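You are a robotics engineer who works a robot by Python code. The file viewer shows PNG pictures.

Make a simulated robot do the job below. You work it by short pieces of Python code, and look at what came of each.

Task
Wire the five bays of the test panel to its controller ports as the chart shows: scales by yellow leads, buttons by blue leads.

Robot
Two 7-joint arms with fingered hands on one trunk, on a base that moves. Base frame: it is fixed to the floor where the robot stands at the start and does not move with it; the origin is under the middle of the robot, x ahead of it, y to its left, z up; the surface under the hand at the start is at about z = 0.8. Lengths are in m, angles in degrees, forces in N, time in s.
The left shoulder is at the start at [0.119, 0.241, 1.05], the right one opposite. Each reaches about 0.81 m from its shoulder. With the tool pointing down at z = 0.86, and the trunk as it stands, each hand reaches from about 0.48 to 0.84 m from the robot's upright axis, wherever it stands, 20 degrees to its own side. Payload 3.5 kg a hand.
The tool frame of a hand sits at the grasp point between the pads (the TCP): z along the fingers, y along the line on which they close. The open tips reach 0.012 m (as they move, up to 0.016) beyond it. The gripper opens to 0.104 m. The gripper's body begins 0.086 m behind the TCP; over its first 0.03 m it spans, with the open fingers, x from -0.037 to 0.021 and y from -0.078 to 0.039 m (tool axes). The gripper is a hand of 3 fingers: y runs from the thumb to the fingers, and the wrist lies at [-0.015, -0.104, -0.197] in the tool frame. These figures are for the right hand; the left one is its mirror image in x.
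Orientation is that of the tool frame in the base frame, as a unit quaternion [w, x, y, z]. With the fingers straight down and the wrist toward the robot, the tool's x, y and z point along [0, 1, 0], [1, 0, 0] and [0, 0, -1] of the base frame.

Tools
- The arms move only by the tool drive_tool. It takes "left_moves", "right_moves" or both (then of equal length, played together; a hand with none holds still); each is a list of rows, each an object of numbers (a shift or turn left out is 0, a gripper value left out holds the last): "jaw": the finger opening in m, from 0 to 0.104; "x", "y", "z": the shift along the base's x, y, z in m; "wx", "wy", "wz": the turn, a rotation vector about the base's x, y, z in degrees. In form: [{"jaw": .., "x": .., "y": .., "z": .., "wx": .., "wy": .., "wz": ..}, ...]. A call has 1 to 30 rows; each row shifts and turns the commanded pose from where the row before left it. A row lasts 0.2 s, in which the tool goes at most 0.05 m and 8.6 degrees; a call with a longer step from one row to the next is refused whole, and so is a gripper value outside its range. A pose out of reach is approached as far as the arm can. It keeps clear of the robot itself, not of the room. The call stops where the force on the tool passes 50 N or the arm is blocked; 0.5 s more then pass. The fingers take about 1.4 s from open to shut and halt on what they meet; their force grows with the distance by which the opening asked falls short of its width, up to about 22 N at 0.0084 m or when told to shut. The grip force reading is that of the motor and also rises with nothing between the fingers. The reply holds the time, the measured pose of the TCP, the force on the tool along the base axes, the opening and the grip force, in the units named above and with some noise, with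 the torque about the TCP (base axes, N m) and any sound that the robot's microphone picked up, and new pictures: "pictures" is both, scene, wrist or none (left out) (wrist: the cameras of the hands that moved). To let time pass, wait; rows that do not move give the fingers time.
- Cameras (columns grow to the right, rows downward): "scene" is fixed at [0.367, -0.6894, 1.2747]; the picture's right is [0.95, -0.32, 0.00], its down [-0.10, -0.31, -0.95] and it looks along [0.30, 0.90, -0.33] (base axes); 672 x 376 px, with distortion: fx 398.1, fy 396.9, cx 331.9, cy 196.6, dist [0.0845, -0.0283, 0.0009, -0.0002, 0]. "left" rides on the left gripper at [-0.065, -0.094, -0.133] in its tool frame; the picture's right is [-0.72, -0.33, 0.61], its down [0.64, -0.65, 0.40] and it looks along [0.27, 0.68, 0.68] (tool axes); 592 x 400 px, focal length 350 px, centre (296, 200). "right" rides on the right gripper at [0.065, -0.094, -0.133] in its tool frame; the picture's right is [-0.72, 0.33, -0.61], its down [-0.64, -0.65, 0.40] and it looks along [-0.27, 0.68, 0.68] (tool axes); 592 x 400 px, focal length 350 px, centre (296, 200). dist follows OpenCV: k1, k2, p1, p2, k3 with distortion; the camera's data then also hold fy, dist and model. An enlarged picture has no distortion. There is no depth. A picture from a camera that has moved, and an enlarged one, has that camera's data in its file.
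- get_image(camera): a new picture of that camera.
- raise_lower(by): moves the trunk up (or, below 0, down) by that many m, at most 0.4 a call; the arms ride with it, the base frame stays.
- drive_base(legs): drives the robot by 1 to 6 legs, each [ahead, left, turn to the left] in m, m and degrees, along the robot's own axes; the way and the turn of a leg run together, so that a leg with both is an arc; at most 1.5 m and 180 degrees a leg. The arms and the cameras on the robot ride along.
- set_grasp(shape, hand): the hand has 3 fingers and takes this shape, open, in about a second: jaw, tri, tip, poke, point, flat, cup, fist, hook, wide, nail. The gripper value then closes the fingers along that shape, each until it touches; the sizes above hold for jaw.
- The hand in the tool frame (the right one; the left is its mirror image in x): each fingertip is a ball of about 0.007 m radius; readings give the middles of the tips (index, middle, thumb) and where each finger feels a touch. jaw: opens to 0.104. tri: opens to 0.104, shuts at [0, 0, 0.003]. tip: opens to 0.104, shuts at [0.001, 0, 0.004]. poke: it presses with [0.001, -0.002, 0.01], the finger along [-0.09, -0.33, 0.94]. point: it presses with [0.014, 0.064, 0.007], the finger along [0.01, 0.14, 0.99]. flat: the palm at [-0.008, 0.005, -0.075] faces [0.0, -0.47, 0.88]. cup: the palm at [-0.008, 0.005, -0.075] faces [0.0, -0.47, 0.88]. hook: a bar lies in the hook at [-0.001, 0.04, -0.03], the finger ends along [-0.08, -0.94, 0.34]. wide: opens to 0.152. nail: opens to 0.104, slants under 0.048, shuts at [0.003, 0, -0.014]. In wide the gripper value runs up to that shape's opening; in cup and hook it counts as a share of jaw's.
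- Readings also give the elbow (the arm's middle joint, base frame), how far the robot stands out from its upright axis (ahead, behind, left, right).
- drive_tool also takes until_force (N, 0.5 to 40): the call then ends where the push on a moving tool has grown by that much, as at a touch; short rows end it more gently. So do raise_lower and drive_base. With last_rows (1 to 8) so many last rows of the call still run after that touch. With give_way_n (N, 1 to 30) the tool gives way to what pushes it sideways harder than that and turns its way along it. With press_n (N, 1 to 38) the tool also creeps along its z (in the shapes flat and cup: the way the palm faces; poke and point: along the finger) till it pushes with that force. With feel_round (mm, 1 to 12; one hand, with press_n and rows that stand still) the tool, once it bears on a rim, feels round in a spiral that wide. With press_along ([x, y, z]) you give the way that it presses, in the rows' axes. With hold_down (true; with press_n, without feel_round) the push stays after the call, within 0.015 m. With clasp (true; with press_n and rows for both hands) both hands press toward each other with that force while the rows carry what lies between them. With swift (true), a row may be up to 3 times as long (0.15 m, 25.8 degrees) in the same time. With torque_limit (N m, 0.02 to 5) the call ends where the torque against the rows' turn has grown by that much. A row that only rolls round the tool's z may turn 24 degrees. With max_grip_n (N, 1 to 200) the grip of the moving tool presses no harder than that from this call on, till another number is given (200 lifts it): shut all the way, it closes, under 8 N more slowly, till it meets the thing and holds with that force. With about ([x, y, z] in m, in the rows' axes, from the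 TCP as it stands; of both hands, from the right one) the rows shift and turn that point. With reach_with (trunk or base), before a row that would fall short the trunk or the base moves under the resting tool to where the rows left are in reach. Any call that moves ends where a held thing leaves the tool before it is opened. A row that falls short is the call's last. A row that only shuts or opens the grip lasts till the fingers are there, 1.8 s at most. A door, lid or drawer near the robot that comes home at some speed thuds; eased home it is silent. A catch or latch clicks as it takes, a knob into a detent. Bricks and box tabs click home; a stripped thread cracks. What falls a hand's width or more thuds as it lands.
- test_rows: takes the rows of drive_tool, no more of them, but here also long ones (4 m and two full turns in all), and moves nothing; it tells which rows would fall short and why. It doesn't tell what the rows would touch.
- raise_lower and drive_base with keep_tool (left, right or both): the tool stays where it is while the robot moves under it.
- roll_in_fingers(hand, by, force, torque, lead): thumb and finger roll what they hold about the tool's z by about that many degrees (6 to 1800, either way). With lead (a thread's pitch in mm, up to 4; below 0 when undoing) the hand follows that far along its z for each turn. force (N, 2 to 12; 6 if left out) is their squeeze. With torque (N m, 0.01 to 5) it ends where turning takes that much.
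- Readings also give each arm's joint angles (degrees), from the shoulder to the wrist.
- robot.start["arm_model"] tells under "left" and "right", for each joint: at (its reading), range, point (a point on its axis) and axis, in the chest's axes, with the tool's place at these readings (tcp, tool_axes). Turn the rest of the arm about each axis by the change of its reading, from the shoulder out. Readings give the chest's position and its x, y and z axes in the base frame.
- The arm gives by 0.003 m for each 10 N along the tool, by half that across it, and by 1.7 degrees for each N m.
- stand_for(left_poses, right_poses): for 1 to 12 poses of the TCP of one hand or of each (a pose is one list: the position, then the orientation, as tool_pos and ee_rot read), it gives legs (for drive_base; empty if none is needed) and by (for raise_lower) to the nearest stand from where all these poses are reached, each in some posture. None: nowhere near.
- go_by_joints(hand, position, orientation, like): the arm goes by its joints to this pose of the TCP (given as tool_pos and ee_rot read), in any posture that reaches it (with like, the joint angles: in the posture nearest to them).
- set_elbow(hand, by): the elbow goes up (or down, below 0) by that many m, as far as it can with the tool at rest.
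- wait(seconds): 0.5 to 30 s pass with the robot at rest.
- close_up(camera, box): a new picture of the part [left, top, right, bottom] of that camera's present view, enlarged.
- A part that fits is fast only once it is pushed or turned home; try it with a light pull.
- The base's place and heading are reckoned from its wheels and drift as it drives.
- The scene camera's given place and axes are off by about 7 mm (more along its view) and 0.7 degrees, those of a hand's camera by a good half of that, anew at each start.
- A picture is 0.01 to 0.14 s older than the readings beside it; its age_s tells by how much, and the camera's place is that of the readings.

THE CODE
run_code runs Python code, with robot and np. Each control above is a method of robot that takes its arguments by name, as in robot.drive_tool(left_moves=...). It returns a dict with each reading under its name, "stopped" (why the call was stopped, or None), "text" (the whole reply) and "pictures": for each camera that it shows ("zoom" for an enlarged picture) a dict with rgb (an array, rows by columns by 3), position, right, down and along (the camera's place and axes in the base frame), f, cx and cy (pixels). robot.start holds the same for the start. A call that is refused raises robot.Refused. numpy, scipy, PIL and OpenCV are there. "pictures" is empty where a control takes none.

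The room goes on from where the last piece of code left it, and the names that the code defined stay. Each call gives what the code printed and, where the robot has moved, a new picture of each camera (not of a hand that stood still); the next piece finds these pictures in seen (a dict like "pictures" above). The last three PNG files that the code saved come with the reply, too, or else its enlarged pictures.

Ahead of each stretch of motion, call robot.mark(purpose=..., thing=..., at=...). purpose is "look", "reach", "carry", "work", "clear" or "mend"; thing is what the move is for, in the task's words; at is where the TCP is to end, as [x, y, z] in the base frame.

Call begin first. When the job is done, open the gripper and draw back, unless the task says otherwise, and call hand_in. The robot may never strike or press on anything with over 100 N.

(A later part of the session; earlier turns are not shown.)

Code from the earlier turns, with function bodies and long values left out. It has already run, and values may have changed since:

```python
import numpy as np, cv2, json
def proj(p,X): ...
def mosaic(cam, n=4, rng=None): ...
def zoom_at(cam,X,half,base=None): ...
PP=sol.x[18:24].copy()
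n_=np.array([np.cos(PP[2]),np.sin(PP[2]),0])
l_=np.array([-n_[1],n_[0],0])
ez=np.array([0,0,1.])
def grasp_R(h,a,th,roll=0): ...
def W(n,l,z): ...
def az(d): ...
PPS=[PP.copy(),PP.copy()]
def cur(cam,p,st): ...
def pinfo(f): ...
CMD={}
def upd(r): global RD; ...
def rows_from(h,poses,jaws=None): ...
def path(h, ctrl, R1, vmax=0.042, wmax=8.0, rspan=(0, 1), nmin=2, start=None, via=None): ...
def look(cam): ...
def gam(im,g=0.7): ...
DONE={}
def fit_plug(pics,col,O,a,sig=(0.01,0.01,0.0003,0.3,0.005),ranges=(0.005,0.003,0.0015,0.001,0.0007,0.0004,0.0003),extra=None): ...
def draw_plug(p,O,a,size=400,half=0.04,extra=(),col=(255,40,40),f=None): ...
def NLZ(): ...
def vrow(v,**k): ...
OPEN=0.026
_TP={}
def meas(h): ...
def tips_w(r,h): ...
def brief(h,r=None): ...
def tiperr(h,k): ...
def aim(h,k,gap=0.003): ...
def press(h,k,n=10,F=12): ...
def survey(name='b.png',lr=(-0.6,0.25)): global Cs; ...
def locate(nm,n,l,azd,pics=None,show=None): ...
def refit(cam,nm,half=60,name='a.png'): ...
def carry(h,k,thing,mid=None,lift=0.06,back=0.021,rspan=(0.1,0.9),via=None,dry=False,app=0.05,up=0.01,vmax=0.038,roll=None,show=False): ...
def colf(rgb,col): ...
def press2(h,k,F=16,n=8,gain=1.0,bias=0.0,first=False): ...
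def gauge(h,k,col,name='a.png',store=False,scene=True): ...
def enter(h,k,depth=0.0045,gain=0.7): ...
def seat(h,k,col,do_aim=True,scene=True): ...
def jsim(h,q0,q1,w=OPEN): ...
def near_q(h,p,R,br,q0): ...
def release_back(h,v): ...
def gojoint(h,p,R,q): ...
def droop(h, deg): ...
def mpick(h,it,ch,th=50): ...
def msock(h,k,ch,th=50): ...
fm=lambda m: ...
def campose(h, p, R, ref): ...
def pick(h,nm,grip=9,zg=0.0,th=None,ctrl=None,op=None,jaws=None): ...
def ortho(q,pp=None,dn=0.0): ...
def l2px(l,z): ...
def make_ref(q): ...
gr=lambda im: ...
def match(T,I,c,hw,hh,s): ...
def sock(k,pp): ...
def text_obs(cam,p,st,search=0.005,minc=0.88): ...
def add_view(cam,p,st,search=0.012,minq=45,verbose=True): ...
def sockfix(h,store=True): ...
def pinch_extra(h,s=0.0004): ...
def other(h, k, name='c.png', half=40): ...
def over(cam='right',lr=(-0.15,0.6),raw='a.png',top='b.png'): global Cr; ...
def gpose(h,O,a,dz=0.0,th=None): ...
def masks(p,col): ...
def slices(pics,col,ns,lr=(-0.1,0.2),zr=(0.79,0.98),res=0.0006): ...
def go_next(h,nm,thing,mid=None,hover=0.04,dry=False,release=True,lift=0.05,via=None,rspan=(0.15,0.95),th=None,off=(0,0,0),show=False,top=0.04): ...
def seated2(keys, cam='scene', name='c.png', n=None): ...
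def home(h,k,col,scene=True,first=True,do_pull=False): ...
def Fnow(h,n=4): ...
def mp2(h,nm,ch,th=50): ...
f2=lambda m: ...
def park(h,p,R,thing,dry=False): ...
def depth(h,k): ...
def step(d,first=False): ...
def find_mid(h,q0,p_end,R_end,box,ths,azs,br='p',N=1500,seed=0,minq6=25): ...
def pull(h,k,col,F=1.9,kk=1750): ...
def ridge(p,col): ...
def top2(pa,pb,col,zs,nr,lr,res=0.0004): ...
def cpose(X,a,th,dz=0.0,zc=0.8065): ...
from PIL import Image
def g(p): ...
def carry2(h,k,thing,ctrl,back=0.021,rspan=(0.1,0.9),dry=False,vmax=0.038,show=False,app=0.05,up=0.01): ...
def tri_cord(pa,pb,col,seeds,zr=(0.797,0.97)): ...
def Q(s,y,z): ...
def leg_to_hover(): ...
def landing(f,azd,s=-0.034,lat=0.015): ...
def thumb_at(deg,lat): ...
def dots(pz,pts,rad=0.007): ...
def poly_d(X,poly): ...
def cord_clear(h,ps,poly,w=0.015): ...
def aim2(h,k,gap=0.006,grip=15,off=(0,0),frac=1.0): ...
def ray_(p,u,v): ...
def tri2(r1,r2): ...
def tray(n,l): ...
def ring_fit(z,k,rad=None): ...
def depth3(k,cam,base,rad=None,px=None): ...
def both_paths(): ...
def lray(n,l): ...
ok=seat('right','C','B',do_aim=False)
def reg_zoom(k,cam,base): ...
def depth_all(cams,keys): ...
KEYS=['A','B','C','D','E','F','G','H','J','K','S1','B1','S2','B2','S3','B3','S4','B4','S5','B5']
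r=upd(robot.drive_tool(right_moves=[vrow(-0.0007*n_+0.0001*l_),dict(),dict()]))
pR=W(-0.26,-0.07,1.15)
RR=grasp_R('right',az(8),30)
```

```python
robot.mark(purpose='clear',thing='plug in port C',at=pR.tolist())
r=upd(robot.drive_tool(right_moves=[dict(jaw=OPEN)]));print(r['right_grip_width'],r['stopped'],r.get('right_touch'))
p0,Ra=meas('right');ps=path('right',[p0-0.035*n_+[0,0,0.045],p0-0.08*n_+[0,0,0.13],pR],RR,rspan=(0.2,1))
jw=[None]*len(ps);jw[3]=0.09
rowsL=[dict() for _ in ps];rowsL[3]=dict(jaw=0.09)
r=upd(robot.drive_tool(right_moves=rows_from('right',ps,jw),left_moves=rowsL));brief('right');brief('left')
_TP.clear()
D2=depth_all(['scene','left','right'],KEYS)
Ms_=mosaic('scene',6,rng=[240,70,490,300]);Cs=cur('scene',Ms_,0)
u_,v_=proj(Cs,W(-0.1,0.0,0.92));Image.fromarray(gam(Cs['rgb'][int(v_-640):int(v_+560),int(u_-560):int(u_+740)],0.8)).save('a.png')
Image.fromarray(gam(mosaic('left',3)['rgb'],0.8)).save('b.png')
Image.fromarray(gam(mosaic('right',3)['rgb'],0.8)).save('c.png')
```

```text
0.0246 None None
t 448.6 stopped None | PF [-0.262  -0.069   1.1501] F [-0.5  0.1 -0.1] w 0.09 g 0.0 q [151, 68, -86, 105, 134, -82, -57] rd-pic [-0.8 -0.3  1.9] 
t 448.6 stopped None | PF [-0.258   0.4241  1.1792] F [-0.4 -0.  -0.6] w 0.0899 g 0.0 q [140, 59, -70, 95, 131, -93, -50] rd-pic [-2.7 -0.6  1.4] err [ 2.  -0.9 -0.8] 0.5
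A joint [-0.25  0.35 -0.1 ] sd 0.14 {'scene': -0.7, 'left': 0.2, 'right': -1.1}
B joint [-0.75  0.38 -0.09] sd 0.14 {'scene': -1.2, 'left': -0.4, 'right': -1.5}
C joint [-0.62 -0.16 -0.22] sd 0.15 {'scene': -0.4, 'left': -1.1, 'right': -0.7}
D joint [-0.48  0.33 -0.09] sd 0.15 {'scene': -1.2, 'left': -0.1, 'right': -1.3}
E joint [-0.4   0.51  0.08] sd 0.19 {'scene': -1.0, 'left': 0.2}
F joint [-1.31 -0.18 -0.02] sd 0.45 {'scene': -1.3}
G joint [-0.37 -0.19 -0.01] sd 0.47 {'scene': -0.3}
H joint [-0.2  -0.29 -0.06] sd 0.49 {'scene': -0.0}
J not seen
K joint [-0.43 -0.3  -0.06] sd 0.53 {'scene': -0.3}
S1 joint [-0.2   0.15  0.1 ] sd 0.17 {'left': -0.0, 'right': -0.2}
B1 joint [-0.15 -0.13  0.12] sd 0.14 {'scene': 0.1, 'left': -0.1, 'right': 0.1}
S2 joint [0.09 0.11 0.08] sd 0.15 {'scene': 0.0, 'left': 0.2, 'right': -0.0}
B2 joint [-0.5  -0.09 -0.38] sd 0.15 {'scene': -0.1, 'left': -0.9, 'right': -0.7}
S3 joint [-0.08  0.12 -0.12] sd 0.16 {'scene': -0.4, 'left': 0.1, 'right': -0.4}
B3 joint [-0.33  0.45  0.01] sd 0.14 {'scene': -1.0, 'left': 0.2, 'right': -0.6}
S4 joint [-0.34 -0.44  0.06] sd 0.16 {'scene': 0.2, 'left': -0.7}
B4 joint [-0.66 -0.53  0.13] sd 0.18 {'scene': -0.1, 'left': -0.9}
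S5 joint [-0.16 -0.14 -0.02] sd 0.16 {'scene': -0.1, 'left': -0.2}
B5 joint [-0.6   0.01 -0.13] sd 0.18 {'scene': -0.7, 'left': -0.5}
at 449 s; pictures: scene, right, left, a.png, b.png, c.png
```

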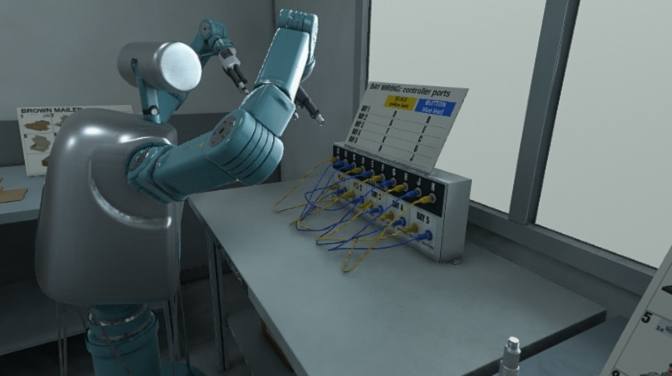

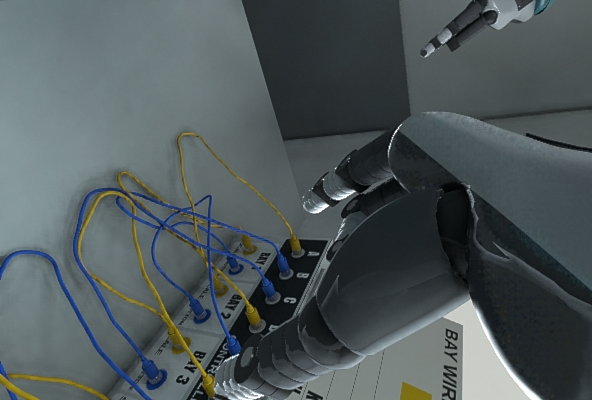

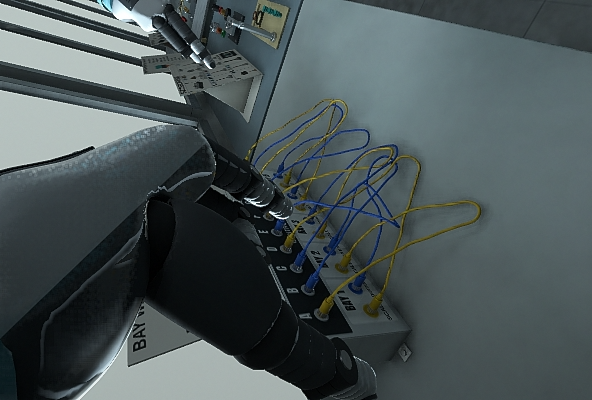

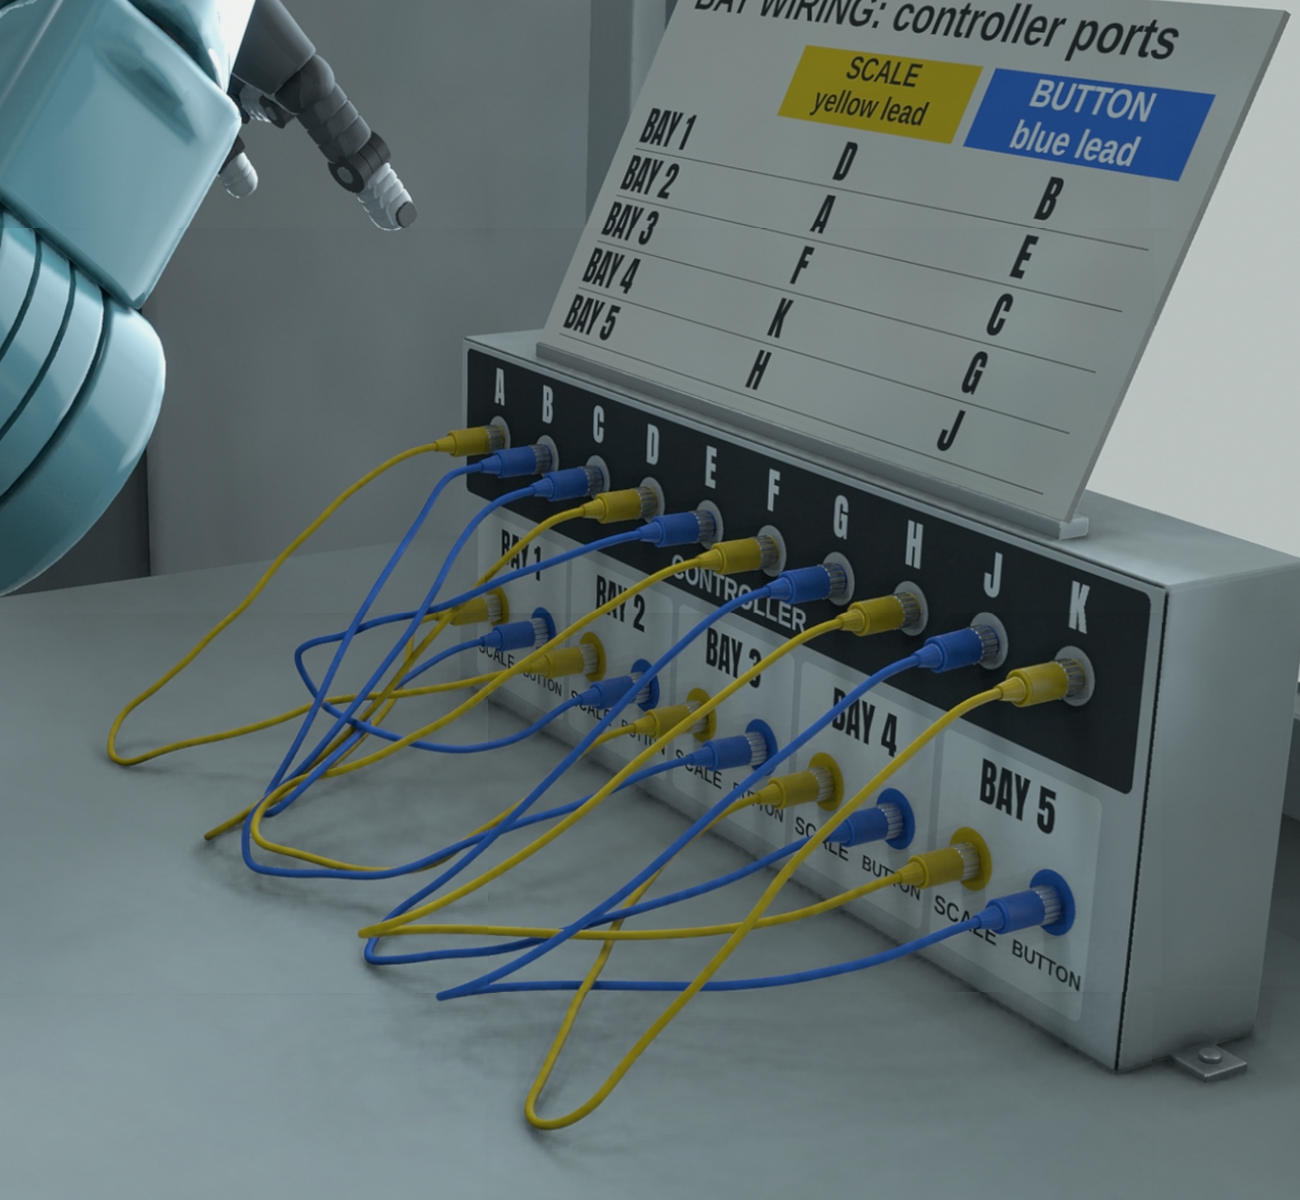

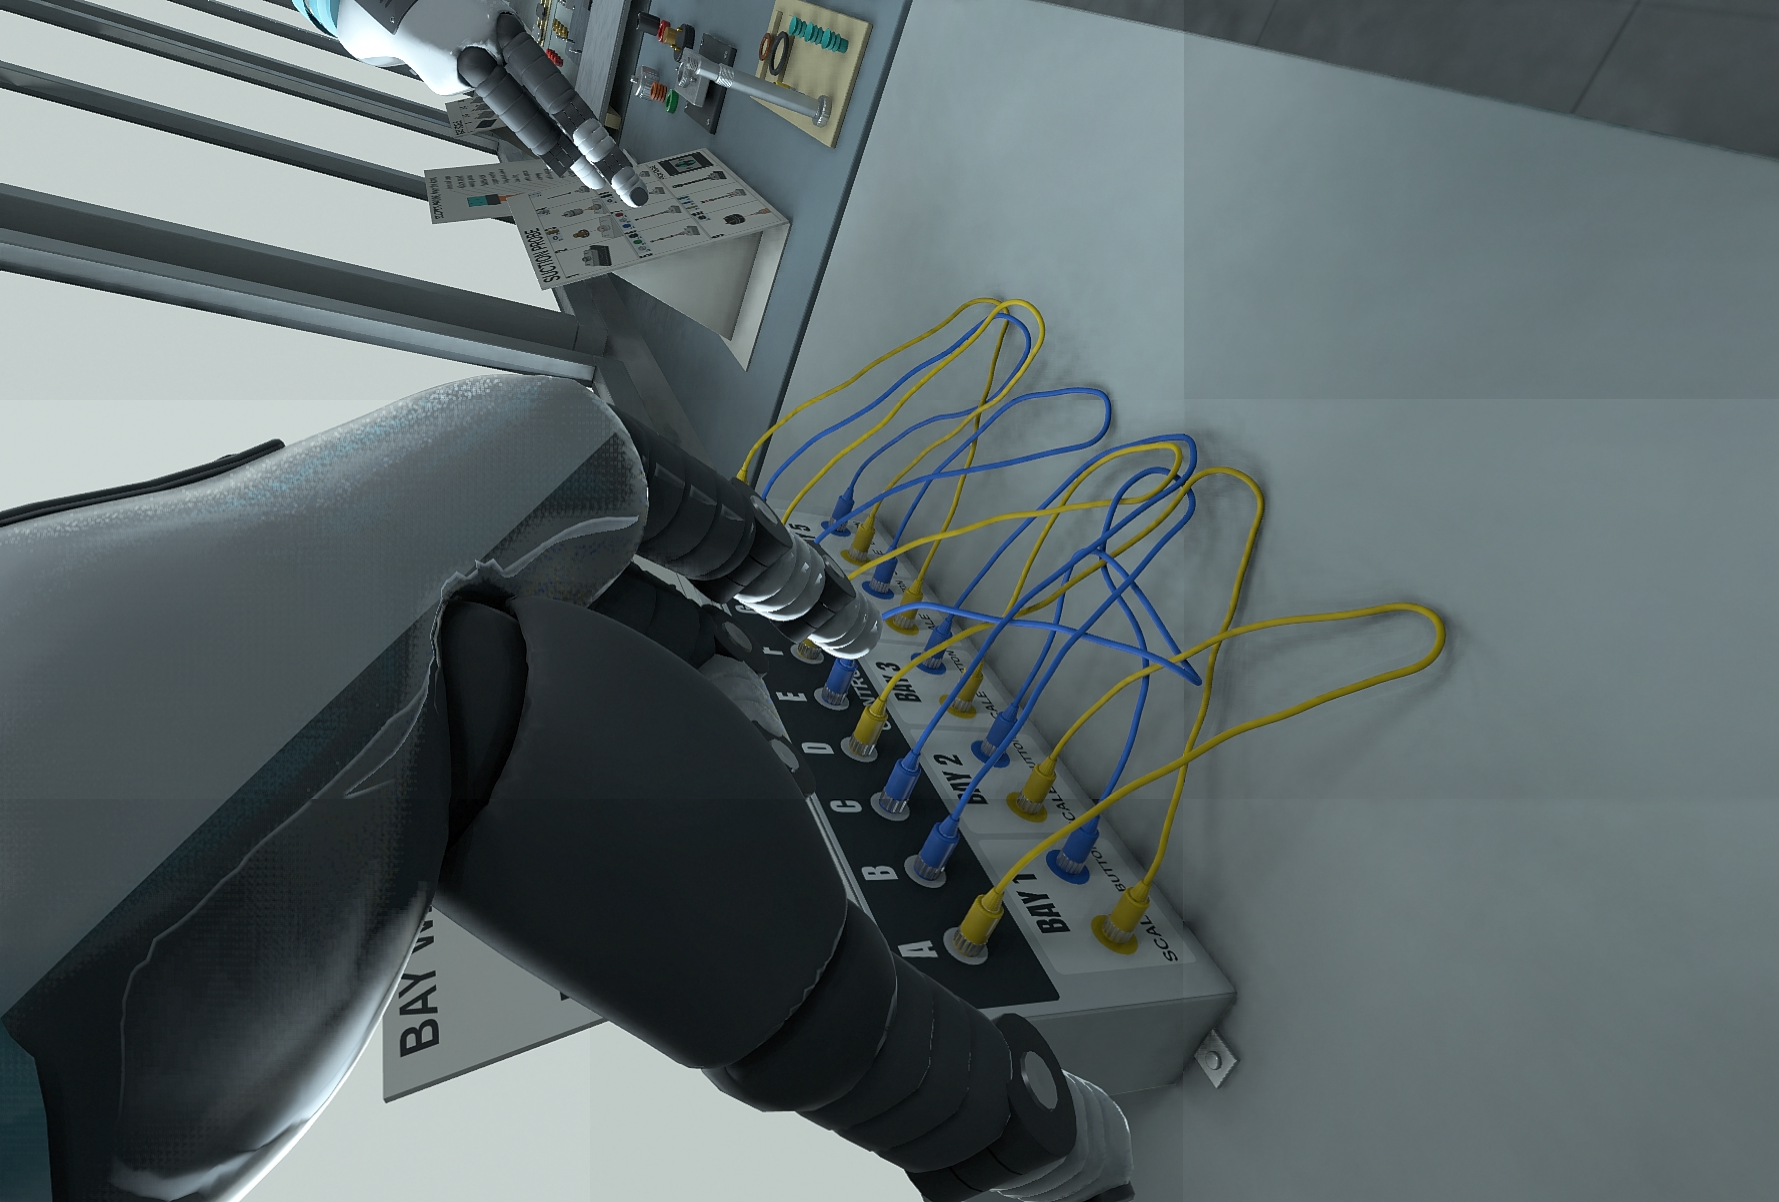

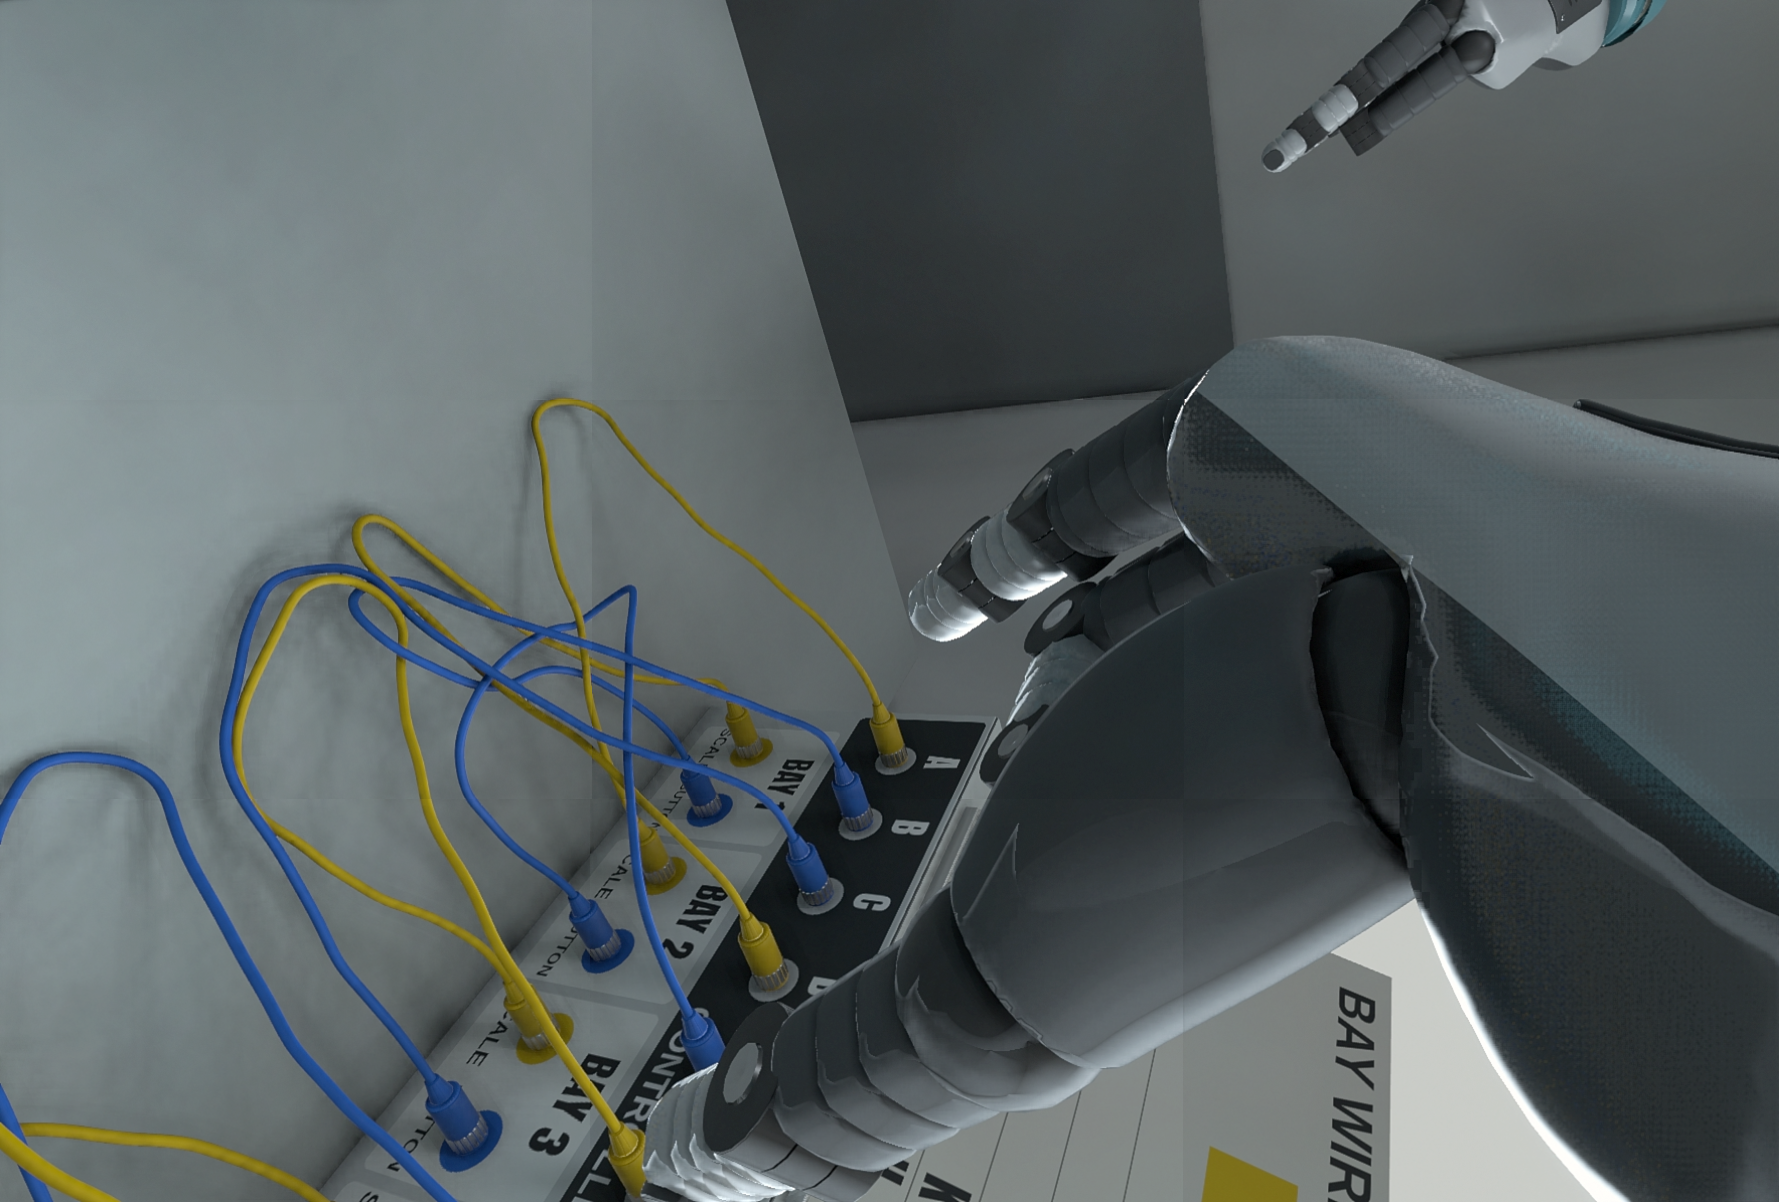

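```python
r=upd(robot.wait(seconds=6));print([x for x in r['text'].split('\n') if 'heard' in x])
_TP.clear()
D3=depth_all(['scene','left','right'],['A','B','C','D','E','F','B2','B3','B4'])
sc_=look('scene')[0];z=reg_zoom('J','scene',sc_);bst=None
for pit in (0,0.04,0.08):
    aj=n_+pit*ez;aj/=np.linalg.norm(aj)
    f=fit_plug([z],'B',sock('J',PP),aj,sig=(0.005,0.0003,0.0006,0.05,0.08),ranges=(0.003,0.0015,0.001))
    if f is not None and (bst is None or sum(f['n'])>sum(bst['n'])): bst=f
print('J',((bst['O']-sock('J',PP))@NLZ()*1e3).round(2),pinfo(bst))
Image.fromarray(draw_plug(z,bst['O'],bst['a'],600,0.04)).save('a.png')
```

```text
[]
A joint [-0.28  0.36 -0.1 ] sd 0.14 {'scene': -0.7, 'left': 0.2, 'right': -1.1}
B joint [-0.79  0.35 -0.12] sd 0.15 {'scene': -1.2, 'left': -0.4, 'right': -1.6}
C joint [-0.65 -0.18 -0.22] sd 0.15 {'scene': -0.4, 'left': -1.1, 'right': -0.8}
D joint [-0.5   0.31 -0.09] sd 0.14 {'scene': -1.2, 'left': -0.1, 'right': -1.4}
E joint [-0.41  0.49  0.05] sd 0.19 {'scene': -1.0, 'left': 0.2}
F joint [-1.33 -0.18 -0.03] sd 0.45 {'scene': -1.3}
B2 joint [-0.55 -0.08 -0.39] sd 0.15 {'scene': -0.1, 'left': -1.0, 'right': -0.8}
B3 joint [-0.37  0.43 -0.04] sd 0.14 {'scene': -1.0, 'left': 0.2, 'right': -0.6}
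B4 joint [-0.65 -0.53  0.13] sd 0.18 {'scene': -0.1, 'left': -0.9}
J [-0.04 -0.12  0.15] O [-0.     -0.1821  0.9582] az 0.0 pitch 3.9 n [24, 10, 11, 15, 0, 0, 0] res [-0.24, -0.15, -0.06, -0.06, None, None, None] sd [0.4 0.3 0.2 1.7 1.1]
at 455 s; pictures: scene, a.png
```

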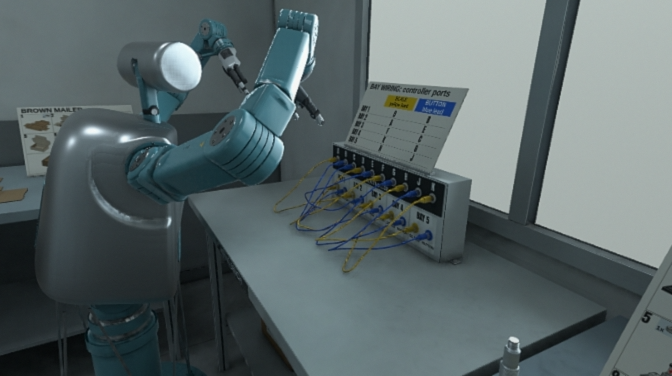

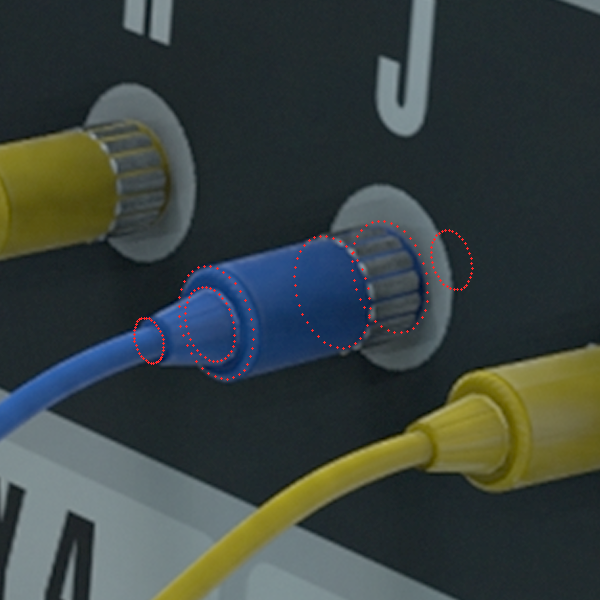

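Request:
hand_in()

```text
Handed in.
```

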